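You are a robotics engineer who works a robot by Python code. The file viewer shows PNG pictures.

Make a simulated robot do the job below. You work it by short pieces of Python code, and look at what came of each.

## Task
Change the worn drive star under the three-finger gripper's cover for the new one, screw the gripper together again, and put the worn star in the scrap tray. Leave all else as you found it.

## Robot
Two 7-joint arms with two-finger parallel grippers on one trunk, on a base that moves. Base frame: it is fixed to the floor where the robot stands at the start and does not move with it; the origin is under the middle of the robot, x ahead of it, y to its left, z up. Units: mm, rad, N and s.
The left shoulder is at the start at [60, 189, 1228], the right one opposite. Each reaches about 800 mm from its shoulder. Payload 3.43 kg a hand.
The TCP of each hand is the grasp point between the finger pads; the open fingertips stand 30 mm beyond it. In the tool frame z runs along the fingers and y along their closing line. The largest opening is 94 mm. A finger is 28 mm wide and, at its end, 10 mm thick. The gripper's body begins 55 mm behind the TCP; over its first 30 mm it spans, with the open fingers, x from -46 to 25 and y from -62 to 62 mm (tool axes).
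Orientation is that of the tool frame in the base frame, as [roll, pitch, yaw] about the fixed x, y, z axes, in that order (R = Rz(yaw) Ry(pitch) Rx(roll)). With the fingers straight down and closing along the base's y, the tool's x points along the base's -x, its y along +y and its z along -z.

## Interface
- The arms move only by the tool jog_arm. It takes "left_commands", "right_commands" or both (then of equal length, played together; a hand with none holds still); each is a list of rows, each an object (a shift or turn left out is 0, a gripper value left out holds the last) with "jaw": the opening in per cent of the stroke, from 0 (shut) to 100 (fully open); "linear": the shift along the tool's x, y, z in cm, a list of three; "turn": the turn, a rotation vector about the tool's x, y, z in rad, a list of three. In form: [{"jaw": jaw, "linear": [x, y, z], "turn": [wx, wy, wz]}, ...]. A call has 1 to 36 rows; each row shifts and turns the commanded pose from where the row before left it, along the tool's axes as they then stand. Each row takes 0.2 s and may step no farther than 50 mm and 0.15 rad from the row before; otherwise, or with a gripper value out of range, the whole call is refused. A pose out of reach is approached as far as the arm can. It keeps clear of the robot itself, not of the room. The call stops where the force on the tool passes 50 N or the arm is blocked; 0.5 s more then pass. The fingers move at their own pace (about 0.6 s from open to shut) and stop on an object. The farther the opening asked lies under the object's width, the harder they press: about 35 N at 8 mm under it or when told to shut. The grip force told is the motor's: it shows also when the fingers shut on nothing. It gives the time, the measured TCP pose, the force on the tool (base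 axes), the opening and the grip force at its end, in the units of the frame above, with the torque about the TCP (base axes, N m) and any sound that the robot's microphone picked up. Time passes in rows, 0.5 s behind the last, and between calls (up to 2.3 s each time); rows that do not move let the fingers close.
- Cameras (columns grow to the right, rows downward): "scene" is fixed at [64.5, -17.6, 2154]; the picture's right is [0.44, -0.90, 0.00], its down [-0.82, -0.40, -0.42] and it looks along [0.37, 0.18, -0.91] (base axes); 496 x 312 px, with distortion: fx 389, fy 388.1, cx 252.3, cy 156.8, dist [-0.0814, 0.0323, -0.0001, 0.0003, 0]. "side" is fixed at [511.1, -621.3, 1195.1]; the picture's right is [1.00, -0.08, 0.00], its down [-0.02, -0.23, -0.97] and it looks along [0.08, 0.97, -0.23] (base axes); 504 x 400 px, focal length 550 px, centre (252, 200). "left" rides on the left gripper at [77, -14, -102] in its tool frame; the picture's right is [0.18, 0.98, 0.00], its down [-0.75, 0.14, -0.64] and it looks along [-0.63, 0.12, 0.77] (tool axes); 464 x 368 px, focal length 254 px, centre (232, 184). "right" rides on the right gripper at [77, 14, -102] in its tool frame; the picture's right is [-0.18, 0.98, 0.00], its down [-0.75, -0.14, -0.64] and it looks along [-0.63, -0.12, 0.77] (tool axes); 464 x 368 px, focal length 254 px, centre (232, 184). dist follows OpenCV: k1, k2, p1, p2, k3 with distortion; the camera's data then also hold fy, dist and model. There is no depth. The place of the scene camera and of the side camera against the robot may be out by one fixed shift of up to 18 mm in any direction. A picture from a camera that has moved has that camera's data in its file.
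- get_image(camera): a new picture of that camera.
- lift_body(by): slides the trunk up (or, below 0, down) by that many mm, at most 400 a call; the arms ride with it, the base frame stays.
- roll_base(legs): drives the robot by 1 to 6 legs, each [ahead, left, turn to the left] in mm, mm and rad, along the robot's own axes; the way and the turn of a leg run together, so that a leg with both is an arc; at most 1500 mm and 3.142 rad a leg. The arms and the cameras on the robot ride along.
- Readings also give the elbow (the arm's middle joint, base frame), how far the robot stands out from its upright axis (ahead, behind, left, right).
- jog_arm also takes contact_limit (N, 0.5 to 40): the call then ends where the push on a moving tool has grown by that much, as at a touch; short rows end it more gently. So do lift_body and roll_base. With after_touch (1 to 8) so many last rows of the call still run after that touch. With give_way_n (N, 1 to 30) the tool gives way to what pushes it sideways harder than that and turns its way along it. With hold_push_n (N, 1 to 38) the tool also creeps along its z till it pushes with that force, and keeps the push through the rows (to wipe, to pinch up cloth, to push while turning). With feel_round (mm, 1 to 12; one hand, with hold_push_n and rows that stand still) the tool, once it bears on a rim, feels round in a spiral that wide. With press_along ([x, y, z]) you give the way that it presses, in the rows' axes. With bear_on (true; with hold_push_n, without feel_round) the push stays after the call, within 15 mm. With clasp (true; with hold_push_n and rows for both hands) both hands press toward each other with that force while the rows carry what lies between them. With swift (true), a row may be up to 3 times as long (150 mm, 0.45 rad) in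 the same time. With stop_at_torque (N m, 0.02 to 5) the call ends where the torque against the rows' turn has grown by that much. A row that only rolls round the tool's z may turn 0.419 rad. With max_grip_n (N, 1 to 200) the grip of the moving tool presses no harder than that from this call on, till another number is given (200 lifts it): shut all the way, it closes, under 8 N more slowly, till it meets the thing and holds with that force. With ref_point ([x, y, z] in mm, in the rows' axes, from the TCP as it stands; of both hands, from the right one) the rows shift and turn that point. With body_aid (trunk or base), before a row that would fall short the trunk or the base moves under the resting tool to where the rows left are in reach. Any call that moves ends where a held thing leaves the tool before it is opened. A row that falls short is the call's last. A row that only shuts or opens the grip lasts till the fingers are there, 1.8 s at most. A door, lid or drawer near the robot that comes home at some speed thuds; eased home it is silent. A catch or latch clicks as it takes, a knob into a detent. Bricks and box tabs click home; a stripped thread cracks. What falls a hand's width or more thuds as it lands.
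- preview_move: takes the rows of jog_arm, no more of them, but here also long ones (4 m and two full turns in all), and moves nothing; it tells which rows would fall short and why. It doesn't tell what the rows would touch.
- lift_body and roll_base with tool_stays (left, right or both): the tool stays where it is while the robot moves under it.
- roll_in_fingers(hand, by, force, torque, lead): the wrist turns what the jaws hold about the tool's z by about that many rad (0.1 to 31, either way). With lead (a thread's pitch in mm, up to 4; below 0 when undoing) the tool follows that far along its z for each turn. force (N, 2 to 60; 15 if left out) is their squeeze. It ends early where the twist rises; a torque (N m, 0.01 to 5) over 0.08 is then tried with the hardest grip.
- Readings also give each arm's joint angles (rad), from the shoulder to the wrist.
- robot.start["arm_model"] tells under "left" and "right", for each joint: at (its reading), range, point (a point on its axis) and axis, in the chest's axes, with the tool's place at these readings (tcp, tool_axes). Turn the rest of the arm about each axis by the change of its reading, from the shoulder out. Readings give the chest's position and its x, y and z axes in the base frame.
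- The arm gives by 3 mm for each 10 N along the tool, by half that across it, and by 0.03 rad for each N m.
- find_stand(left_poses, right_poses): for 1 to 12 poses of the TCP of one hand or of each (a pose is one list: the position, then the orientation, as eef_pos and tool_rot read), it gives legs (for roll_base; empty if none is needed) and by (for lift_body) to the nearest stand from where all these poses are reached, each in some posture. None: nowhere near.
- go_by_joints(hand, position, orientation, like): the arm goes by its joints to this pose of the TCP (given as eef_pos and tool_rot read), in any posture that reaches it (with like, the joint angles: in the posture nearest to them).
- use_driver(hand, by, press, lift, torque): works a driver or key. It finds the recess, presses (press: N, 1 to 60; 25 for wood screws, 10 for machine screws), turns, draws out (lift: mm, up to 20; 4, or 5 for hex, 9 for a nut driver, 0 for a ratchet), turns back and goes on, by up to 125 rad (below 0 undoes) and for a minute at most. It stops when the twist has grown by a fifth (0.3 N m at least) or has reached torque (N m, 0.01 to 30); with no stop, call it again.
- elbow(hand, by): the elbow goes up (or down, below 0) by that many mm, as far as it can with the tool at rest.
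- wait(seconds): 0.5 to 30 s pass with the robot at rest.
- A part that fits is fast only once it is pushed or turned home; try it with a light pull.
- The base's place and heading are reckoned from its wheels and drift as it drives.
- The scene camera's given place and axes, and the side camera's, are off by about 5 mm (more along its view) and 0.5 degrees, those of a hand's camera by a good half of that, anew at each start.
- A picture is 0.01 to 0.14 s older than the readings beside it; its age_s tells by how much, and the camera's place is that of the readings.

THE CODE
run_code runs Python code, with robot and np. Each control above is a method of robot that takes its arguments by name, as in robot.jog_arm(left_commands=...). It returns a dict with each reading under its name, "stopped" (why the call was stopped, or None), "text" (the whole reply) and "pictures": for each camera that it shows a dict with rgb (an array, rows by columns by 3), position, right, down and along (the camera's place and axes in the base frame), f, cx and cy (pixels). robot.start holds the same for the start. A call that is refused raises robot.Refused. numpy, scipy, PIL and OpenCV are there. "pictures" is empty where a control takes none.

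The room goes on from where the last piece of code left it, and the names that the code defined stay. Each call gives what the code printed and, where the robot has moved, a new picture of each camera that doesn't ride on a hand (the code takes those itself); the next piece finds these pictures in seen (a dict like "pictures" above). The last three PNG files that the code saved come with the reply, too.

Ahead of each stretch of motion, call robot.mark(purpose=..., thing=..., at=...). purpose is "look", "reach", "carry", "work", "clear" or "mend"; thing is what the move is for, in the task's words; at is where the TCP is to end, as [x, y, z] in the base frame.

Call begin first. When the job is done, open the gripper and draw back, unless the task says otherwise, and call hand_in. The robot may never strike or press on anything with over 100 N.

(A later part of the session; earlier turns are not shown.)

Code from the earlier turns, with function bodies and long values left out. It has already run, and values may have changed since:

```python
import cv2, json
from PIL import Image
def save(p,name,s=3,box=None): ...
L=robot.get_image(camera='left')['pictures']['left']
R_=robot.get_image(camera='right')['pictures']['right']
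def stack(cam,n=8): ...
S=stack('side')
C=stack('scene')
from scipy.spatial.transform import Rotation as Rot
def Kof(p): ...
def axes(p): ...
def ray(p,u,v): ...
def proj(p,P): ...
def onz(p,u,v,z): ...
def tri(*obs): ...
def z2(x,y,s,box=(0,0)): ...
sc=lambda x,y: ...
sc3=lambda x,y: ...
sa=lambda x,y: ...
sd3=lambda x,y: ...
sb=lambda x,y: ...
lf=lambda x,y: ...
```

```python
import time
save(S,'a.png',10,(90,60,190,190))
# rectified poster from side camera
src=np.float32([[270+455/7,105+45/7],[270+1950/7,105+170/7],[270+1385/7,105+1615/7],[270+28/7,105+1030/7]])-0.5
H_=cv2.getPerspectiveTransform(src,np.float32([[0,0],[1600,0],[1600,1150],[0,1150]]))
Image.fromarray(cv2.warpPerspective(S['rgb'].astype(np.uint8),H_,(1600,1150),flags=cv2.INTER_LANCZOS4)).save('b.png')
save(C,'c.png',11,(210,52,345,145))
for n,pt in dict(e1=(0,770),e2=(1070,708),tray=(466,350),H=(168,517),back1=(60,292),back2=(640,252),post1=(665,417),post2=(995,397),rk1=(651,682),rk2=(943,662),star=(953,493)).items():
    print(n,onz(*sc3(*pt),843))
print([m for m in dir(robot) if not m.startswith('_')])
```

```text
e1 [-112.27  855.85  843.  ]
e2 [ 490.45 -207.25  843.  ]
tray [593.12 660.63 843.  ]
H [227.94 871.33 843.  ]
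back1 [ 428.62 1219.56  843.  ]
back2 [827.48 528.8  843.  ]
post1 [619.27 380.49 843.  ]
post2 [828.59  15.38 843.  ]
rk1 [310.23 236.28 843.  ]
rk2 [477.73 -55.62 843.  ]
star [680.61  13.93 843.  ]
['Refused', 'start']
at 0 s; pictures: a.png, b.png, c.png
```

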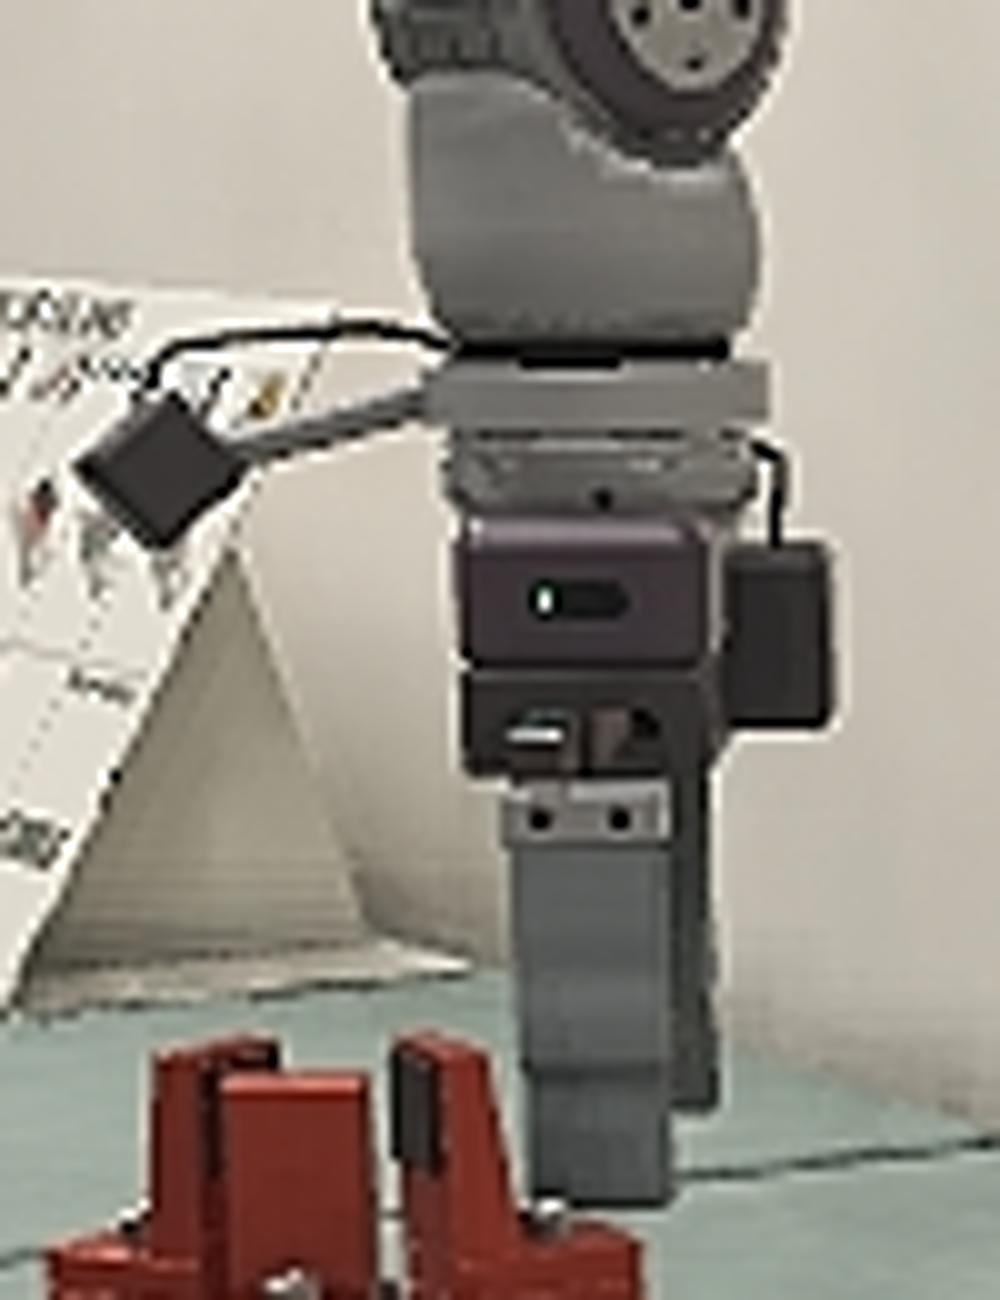

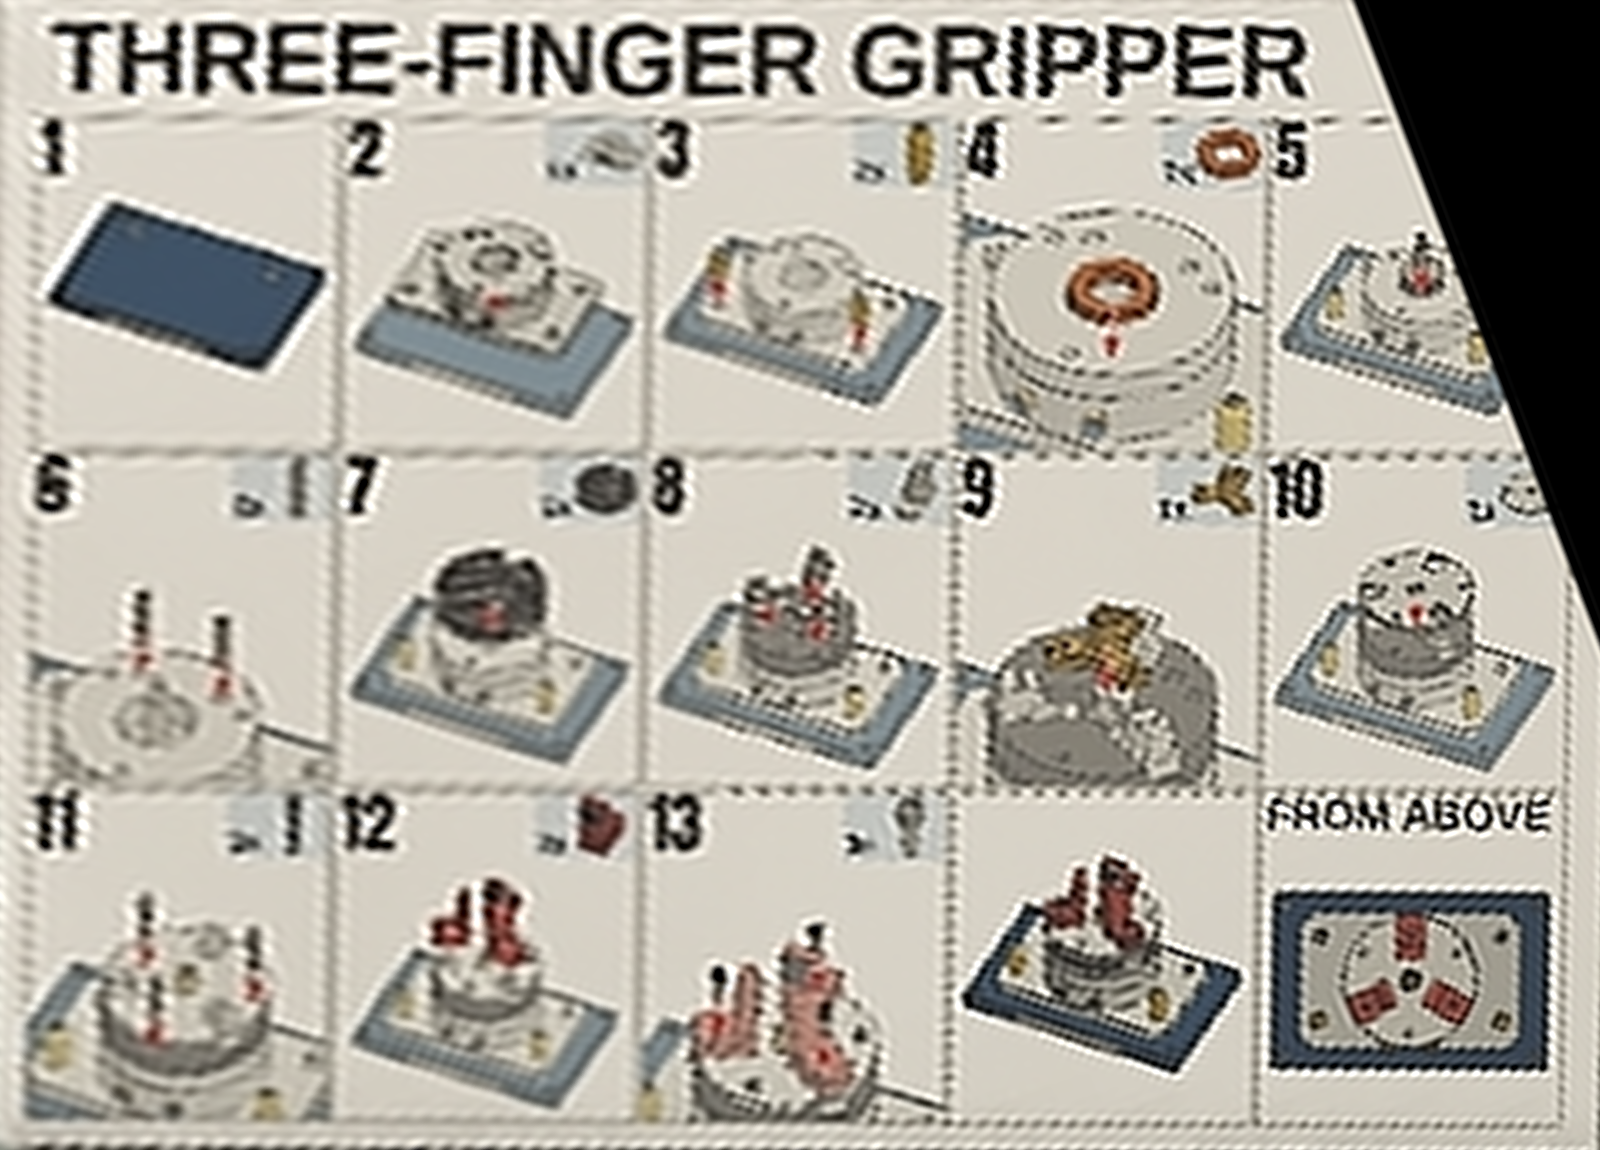

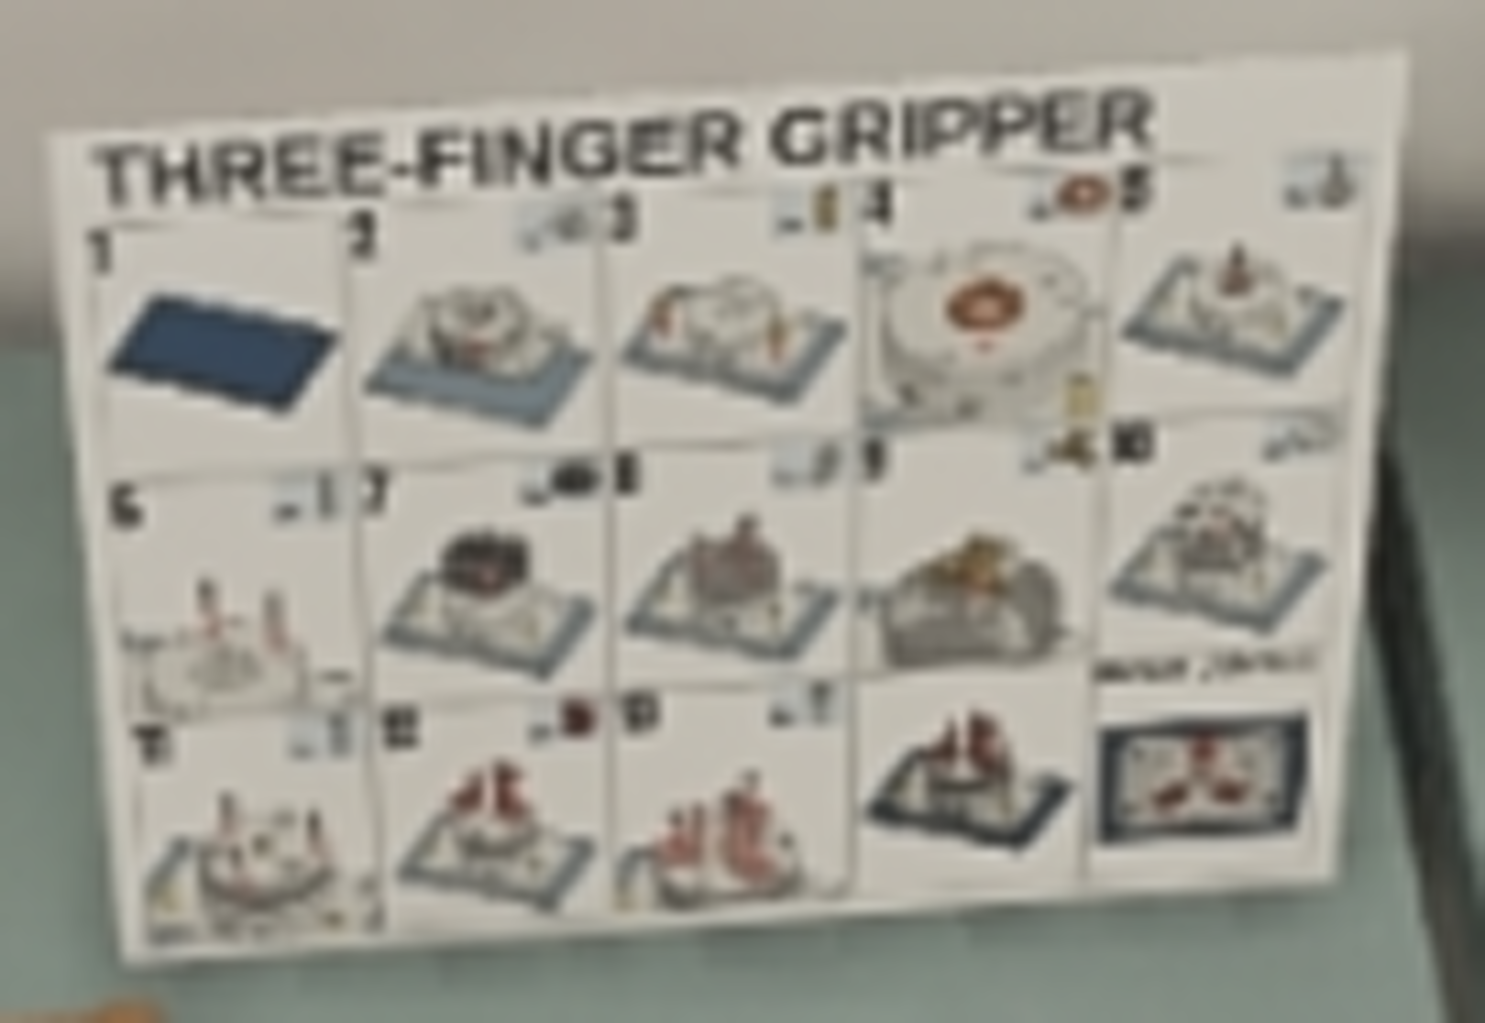

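```python
def Rm(rpy): return Rot.from_euler('xyz',rpy).as_matrix()
def rpy(R): return Rot.from_matrix(R).as_euler('xyz')
st=dict(robot.start)
def pose(h,r=None):
    r=r or st; return np.array(r[h+'_eef_pos'],float),Rm(r[h+'_tool_rot'])
def overlay(p,name,pts,s=4,box=None,col=(0,255,0),lines=None):
    im=p['rgb']; box=box or (0,0,im.shape[1],im.shape[0])
    im=im[box[1]:box[3],box[0]:box[2]]
    im=cv2.resize(np.ascontiguousarray(im).clip(0,255).astype(np.uint8),None,fx=s,fy=s,interpolation=cv2.INTER_CUBIC)
    if pts is not None and len(pts):
        for u,v in proj(p,pts):
            cv2.drawMarker(im,(int(round((u-box[0])*s-.5)),int(round((v-box[1])*s-.5))),col,cv2.MARKER_CROSS,9,1)
    for ln in (lines or []):
        q=((proj(p,ln)-box[:2])*s-.5)
        cv2.polylines(im,[np.round(q*16).astype(np.int32)],False,col,1,cv2.LINE_AA,4)
    if name: Image.fromarray(im).save(name)
    return im
tips=np.array([[sx*14,sy*(46.9+t),30] for sx in(1,-1) for sy in (1,-1) for t in (0,10)],float)
L=stack('left'); R_=stack('right')
p,R=pose('left'); overlay(L,'a.png',p+tips@R.T,5,(80,70,400,260)); overlay(S,'c.png',p+tips@R.T,10,(110,130,190,200))
print(proj(S,p+tips@R.T))
for h,im in(('left',L),('right',R_)):
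    p,R=pose(h); print(h,R.T@(im['position']-p),axes(im)@R)
p,R=pose('right'); overlay(R_,'b.png',p+tips@R.T,5,(80,70,400,260))
```

```text
noise 1.4996433001735625
noise 6.075037091616649
[[147.06 167.37]
 [147.54 166.57]
 [142.14 175.56]
 [141.57 176.51]
 [160.3  167.21]
 [160.67 166.41]
 [156.51 175.37]
 [156.07 176.32]]
left [  77.59  -14.31 -101.21] [[ 0.18  0.98 -0.  ]
 [-0.75  0.14 -0.64]
 [-0.63  0.12  0.77]]
right [  78.88   12.76 -102.9 ] [[-0.19  0.98 -0.  ]
 [-0.75 -0.14 -0.64]
 [-0.63 -0.12  0.77]]
at 0 s; pictures: a.png, c.png, b.png
```

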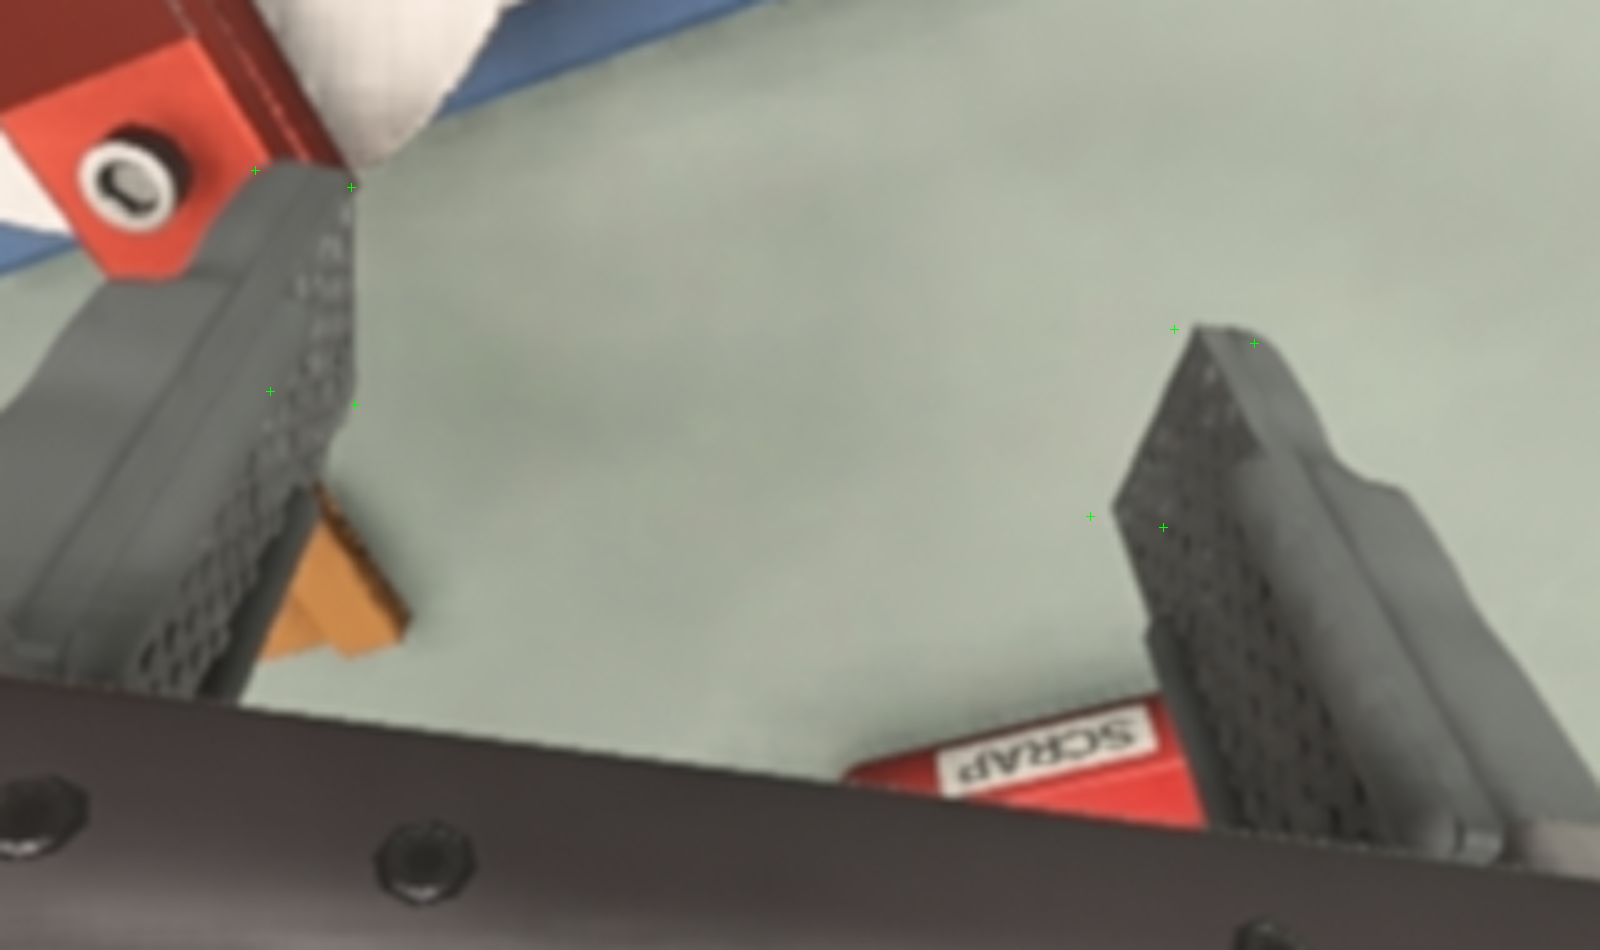

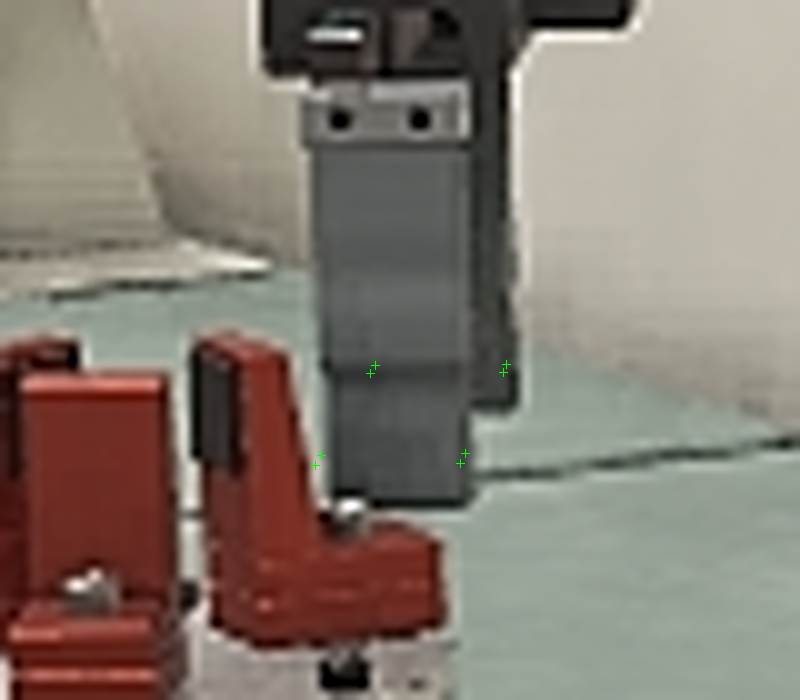

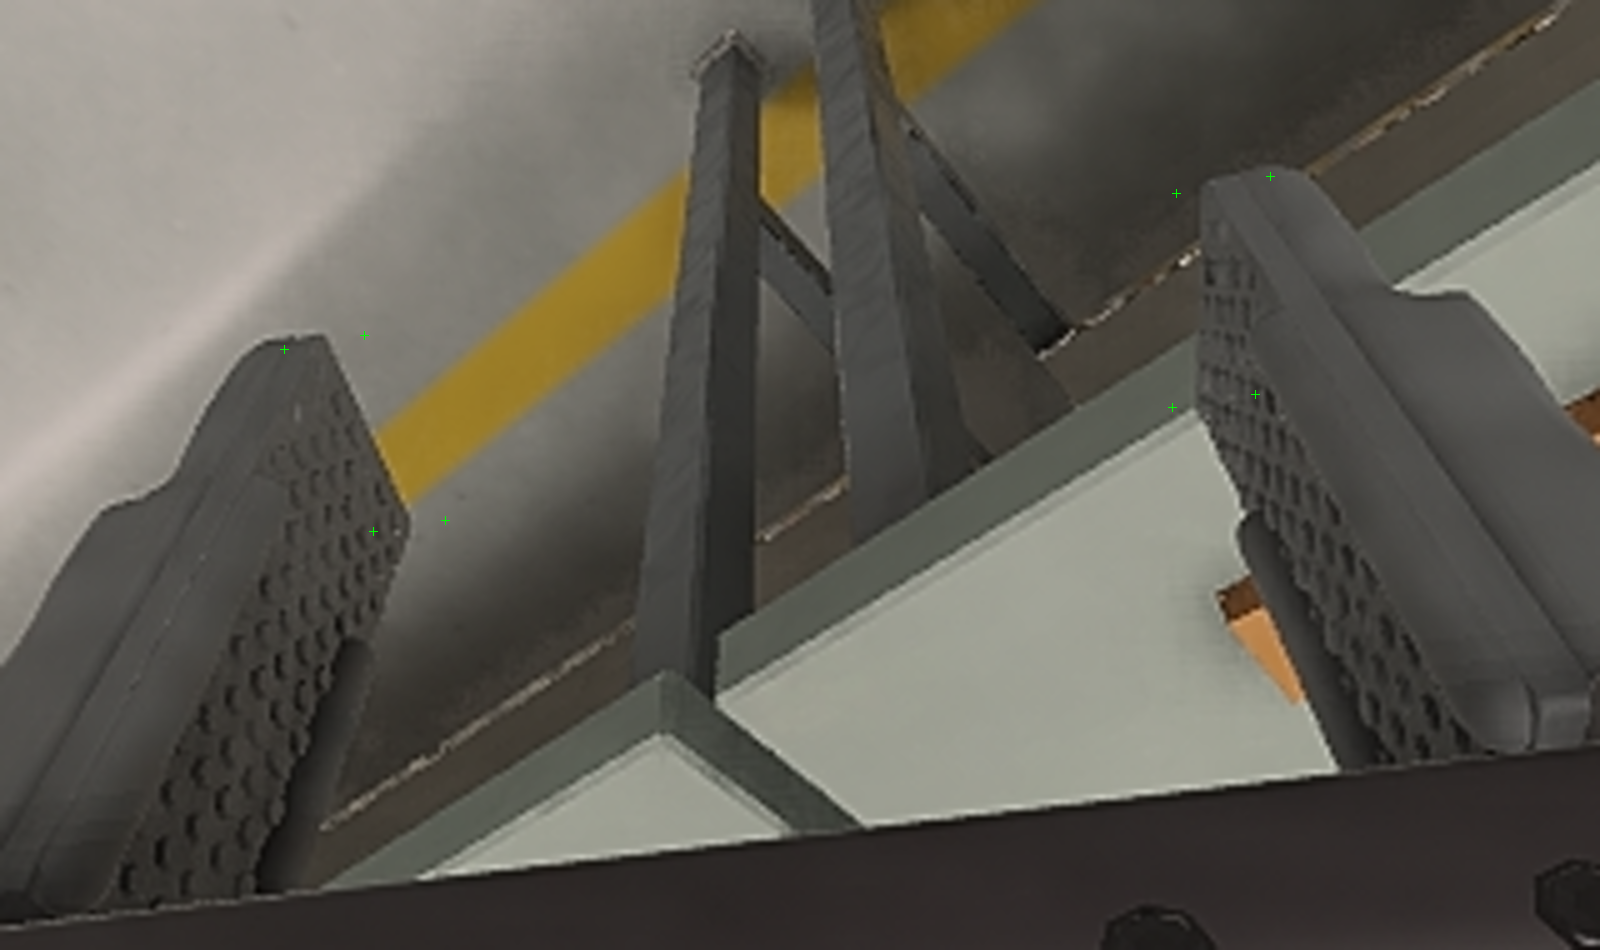

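```python
TH=0.5157
Ea=np.array([np.cos(TH),np.sin(TH),0]); El=np.array([-np.sin(TH),np.cos(TH),0]); Ez=np.array([0,0,1.])
TB=np.c_[Ea,El,Ez]
def W(a,l,z): return TB@np.array([a,l,z],float)
def T(P): return np.array(P,float)@TB
S0,C0,L0=S,C,L
LOG=[]
def upd(r,show=True):
    global st
    for k,v in r.items():
        if k!='pictures': st[k]=v
    LOG.append({k:v for k,v in r.items() if k!='pictures'})
    if show:
        print('t',r.get('t'),'stopped:',r.get('stopped'))
        known=set(robot.start.keys())
        ex={k:v for k,v in r.items() if k not in known}
        if ex: print('  extra',ex)
        for h in('left','right'):
            if h+'_eef_pos' in r:
                p,R=pose(h); print(' ',h,'T',T(p),'z',(TB.T@R[:,2]).round(3).tolist(),'x',(TB.T@R[:,0]).round(3).tolist(),'F',T(r[h+'_contact_force']),'M',T(r[h+'_wrist_torque']),'op',r[h+'_opening'],'gf',r[h+'_finger_force'],'q',r[h+'_joint angles'])
    return r
tgt=W(135,120,0)
robot.mark(purpose='reach',thing='three-finger gripper (stand square to the bench)',at=W(532,624,1120).tolist())
r=upd(robot.lift_body(by=100))
x,y,h0=st['robot x, y, heading']; dth=TH-h0
d=tgt[:2]-np.array([x,y]); c,s=np.cos(-(h0+dth/2)),np.sin(-(h0+dth/2))
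leg=np.array([[c,-s],[s,c]])@d/(np.sin(dth/2)/(dth/2))
print(leg,dth)
r=upd(robot.roll_base(legs=[[float(leg[0]),float(leg[1]),float(dth)]]))
print(r['text'])
```

```text
t 1.8 stopped: None
  left T [ 595.16  241.63 1118.8 ] z [-0.005, -0.0, -1.0] x [-0.87, 0.494, 0.004] F [ 0.05  0.09 -0.3 ] M [ 0.02 -0.05  0.  ] op 93.8 gf 0.0 q [0.75, 0.803, 0.091, 1.545, 0.0, 0.705, -0.75]
  right T [ 186.18 -295.32 1144.6 ] z [-0.002, -0.001, -1.0] x [-0.871, 0.492, 0.001] F [ 0.1  -0.63  0.  ] M [ 0.02  0.01 -0.01] op 93.9 gf 0.0 q [-0.091, -0.031, 0.689, 2.121, -0.003, 0.365, 0.093]
[102.46 152.93] 0.5187
t 4.1 stopped: None
  left T [ 530.08  631.75 1119.6 ] z [-0.003, -0.003, -1.0] x [-1.0, -0.01, 0.003] F [ 0.1  -0.63 -0.2 ] M [-0.    0.01 -0.02] op 93.8 gf 0.0 q [0.75, 0.805, 0.089, 1.545, 0.0, 0.705, -0.75]
  right T [ 446.99  -38.2  1144.5 ] z [-0.003, -0.006, -1.0] x [-1.0, -0.009, 0.003] F [0.54 0.96 0.  ] M [-0.02  0.02 -0.02] op 93.9 gf 0.0 q [-0.089, -0.033, 0.689, 2.122, -0.003, 0.365, 0.093]
t: 4.1
left_eef_pos: [149.6, 811.0, 1119.6]
left_tool_rot: [-3.139, -0.003, -2.616]
left_contact_force: [0.4, -0.5, -0.2]
left_wrist_torque: [-0.01, 0.01, -0.02]
left_opening: 93.8
left_finger_force: 0.0
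left_joint angles: [0.75, 0.805, 0.089, 1.545, 0.0, 0.705, -0.75]
left_elbow: [90.8, 615.9, 1510.5]
right_eef_pos: [407.7, 187.2, 1144.5]
right_tool_rot: [-3.136, -0.003, -2.617]
right_contact_force: [0.0, 1.1, 0.0]
right_wrist_torque: [-0.03, 0.01, -0.02]
right_opening: 93.9
right_finger_force: 0.0
right_joint angles: [-0.089, -0.033, 0.689, 2.122, -0.003, 0.365, 0.093]
right_elbow: [301.5, 109.0, 1590.6]
trunk travel left (down, up): [-899.0, 91.0]
robot x, y, heading: [55.6, 174.9, 0.526]
stands out: [455.0, 255.0, 567.0, 263.0]
chest position: [59.4, 176.9, 1325.7]
chest axes: [[0.8651, 0.5015, -0.0018], [-0.5015, 0.8651, -0.002], [0.0006, 0.0026, 1.0]]
at 4 s; pictures: scene, side
```

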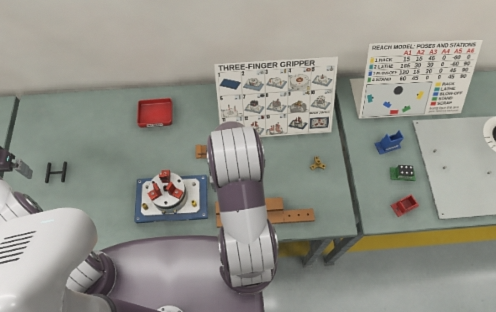

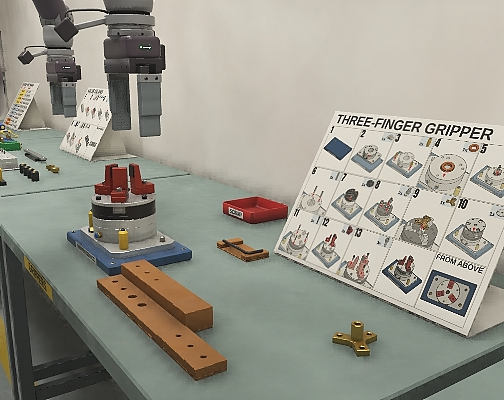

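```python
PICS={}
def snap(cam,name=None,n=6):
    ps=[robot.get_image(camera=cam)['pictures'][cam] for i in range(n)]
    p=dict(ps[-1]); p['rgb']=np.mean([q['rgb'].astype(float) for q in ps[1:] or ps],0)
    p['cam']=cam; p['st']=dict(st)
    p['given']=(np.array(p['position']),axes(p))
    if cam in('left','right'):
        P,R=pose(cam); p['rel']=(R.T@(p['position']-P),axes(p)@R)
    if name: PICS[name]=p
    return p
L=snap('left','L1'); R_=snap('right','R1'); S=snap('side','S1'); C=snap('scene','C1')
print(L['rel'],R_['rel'])
save(L,'a.png',3); save(R_,'b.png',3); save(C,'c.png',3)
```

```text
(array([  77.74,  -13.38, -101.03]), array([[ 0.18,  0.98,  0.  ],
       [-0.75,  0.14, -0.64],
       [-0.63,  0.12,  0.77]])) (array([  77.48,   13.82, -102.25]), array([[-0.18,  0.98, -0.  ],
       [-0.75, -0.14, -0.64],
       [-0.63, -0.12,  0.77]]))
at 4 s; pictures: a.png, b.png, c.png
```

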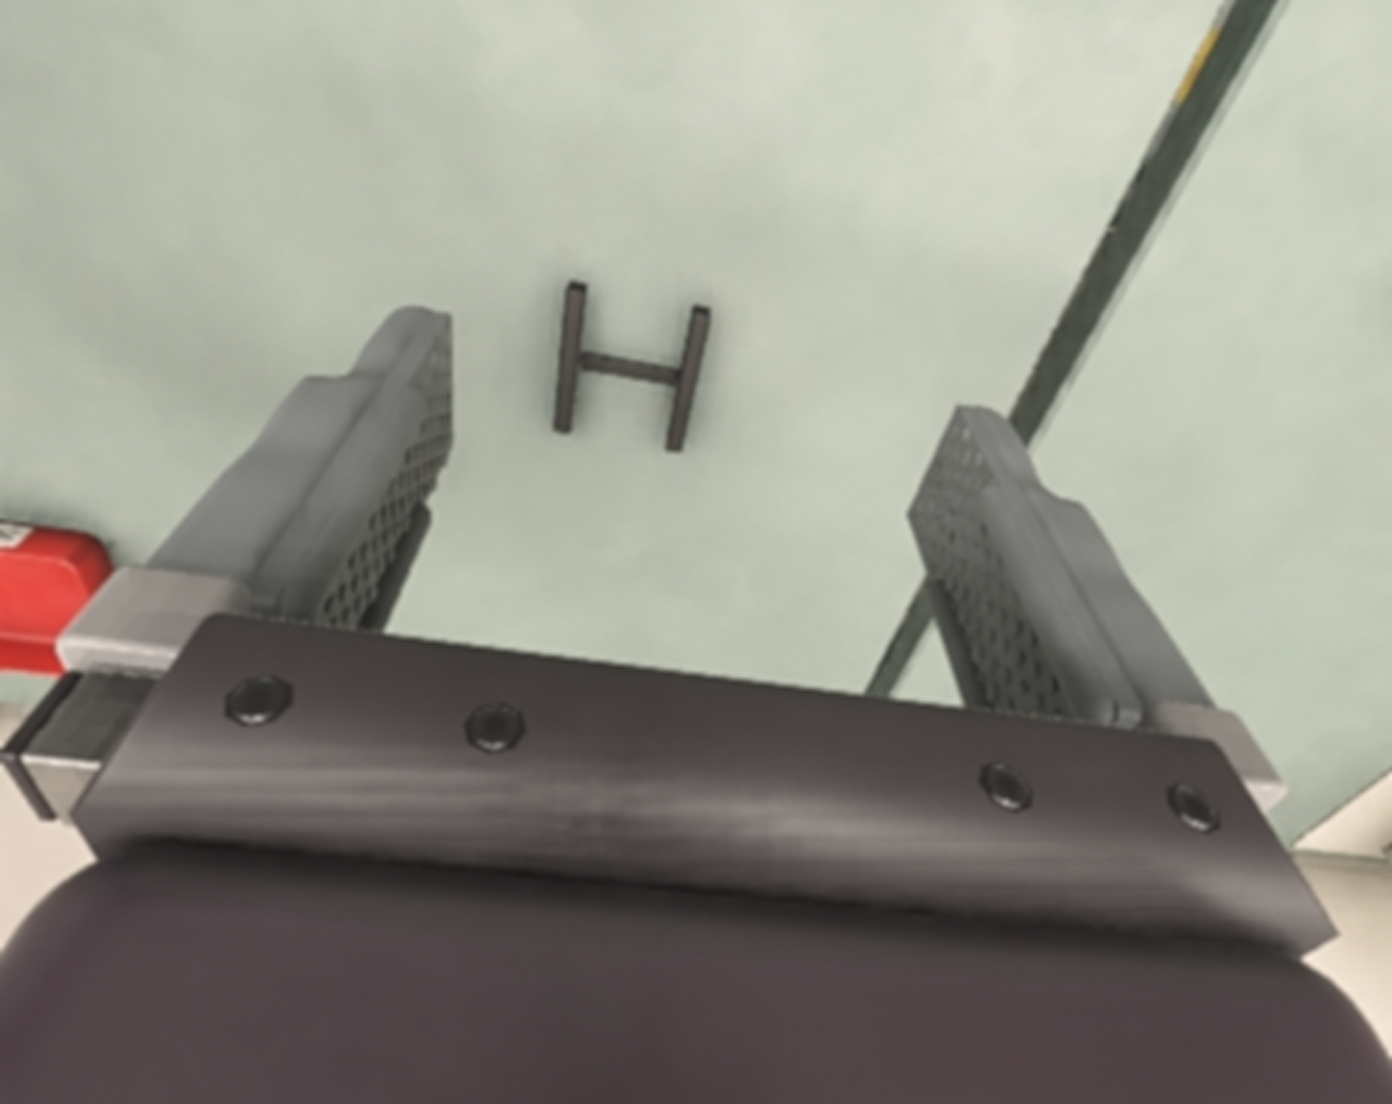

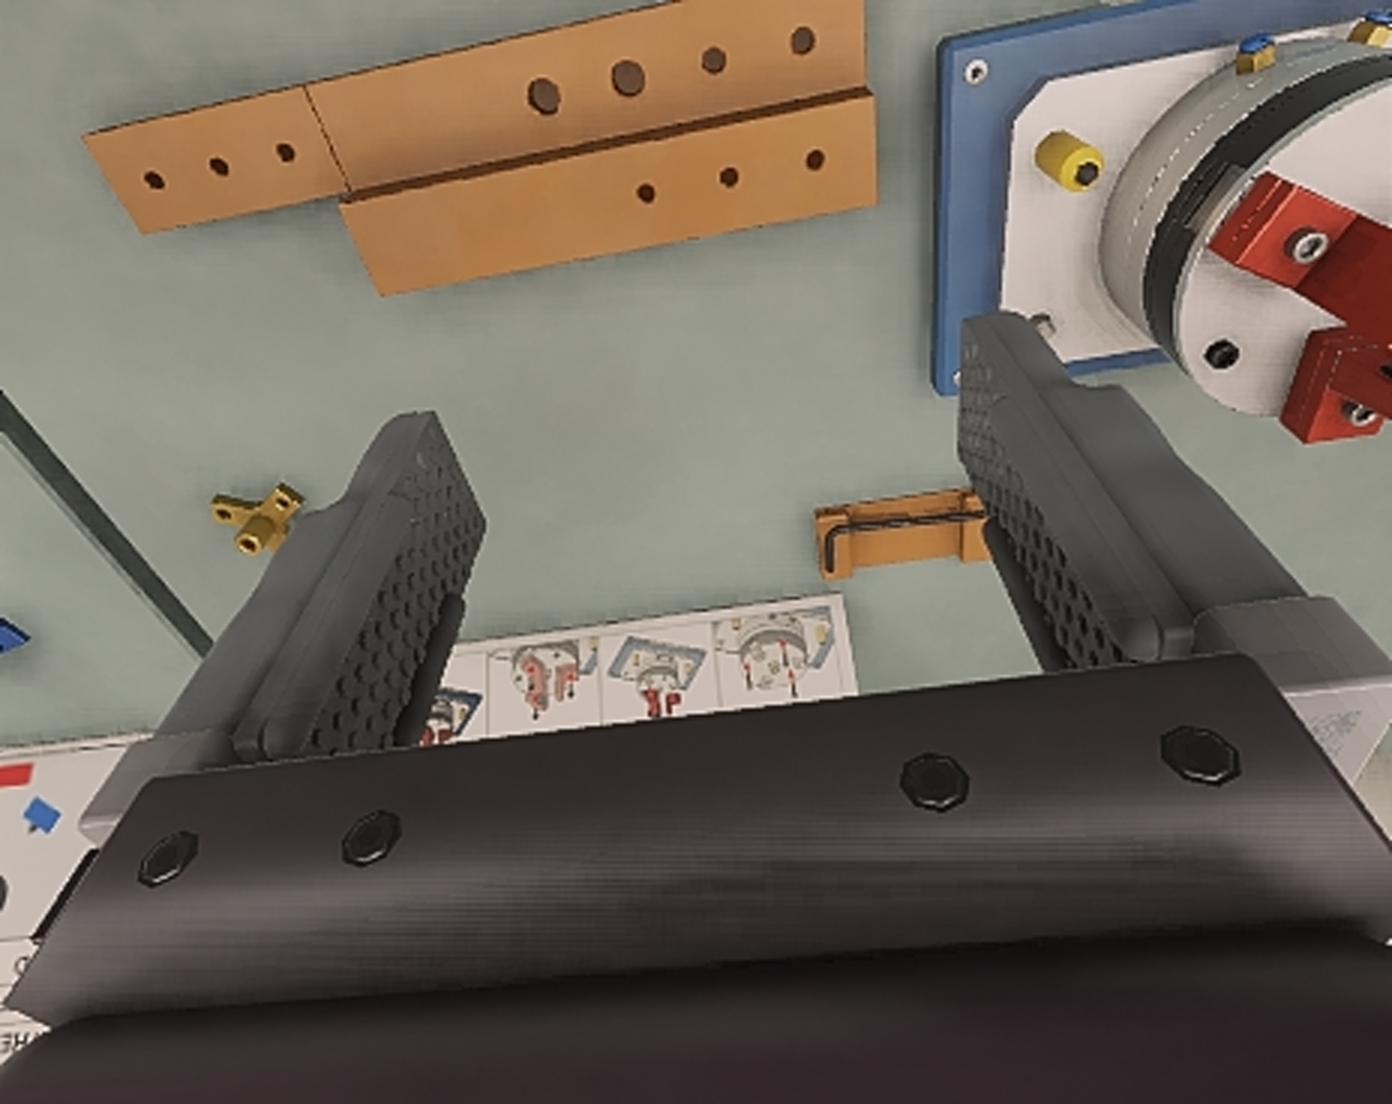

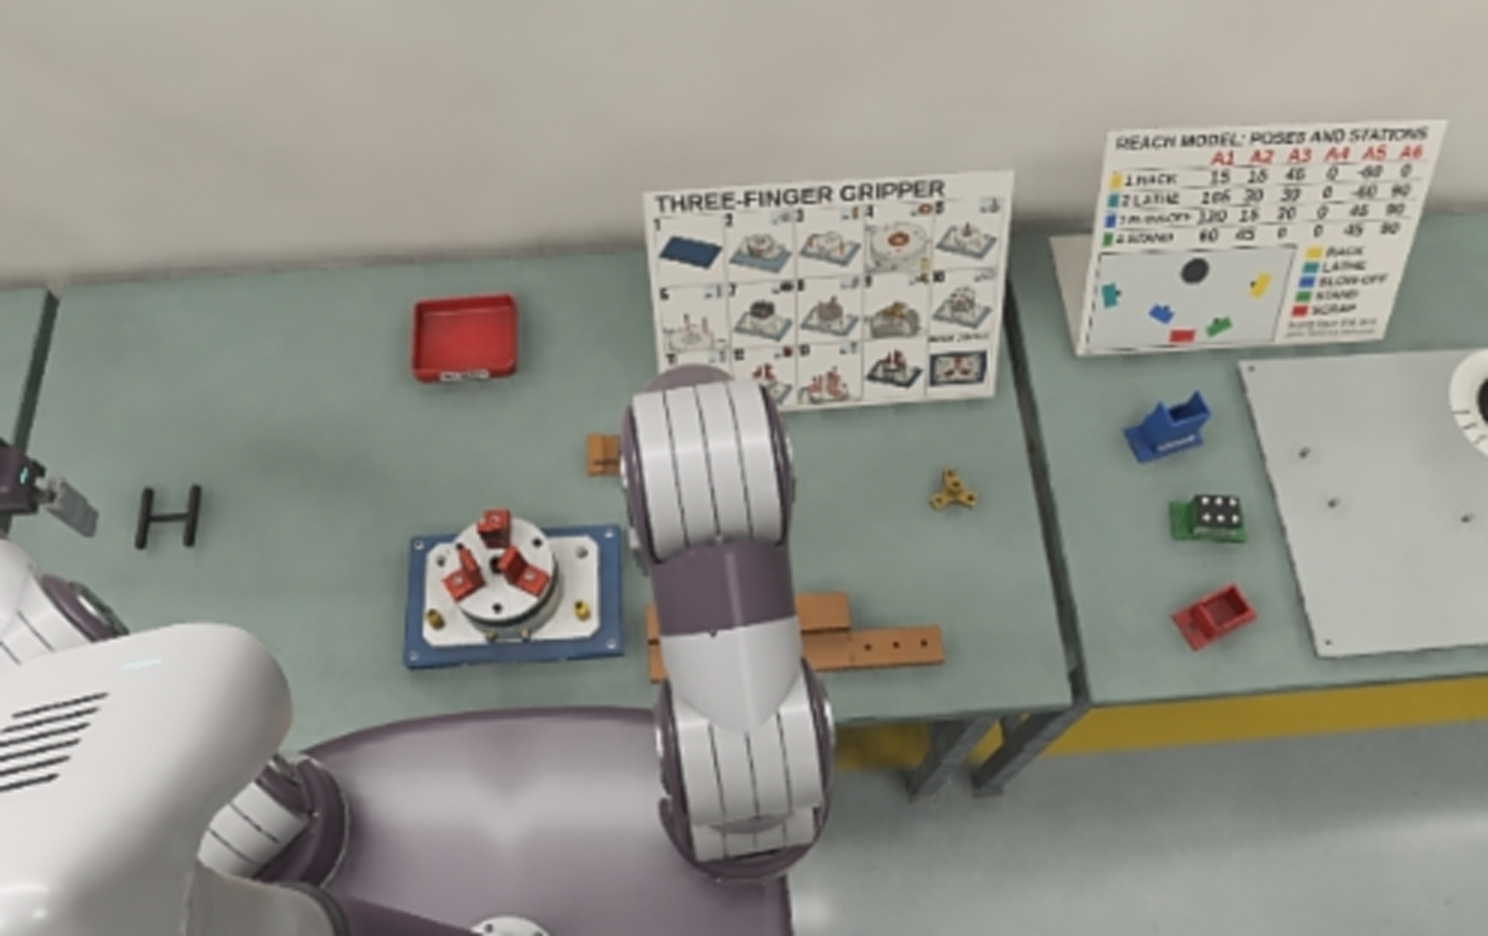

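```python
save(R_,'a.png',9,(300,0,464,160)); save(R_,'b.png',12,(225,150,345,245)); save(S,'c.png',10,(80,10,200,150))
```

```text
at 4 s; pictures: a.png, b.png, c.png
```

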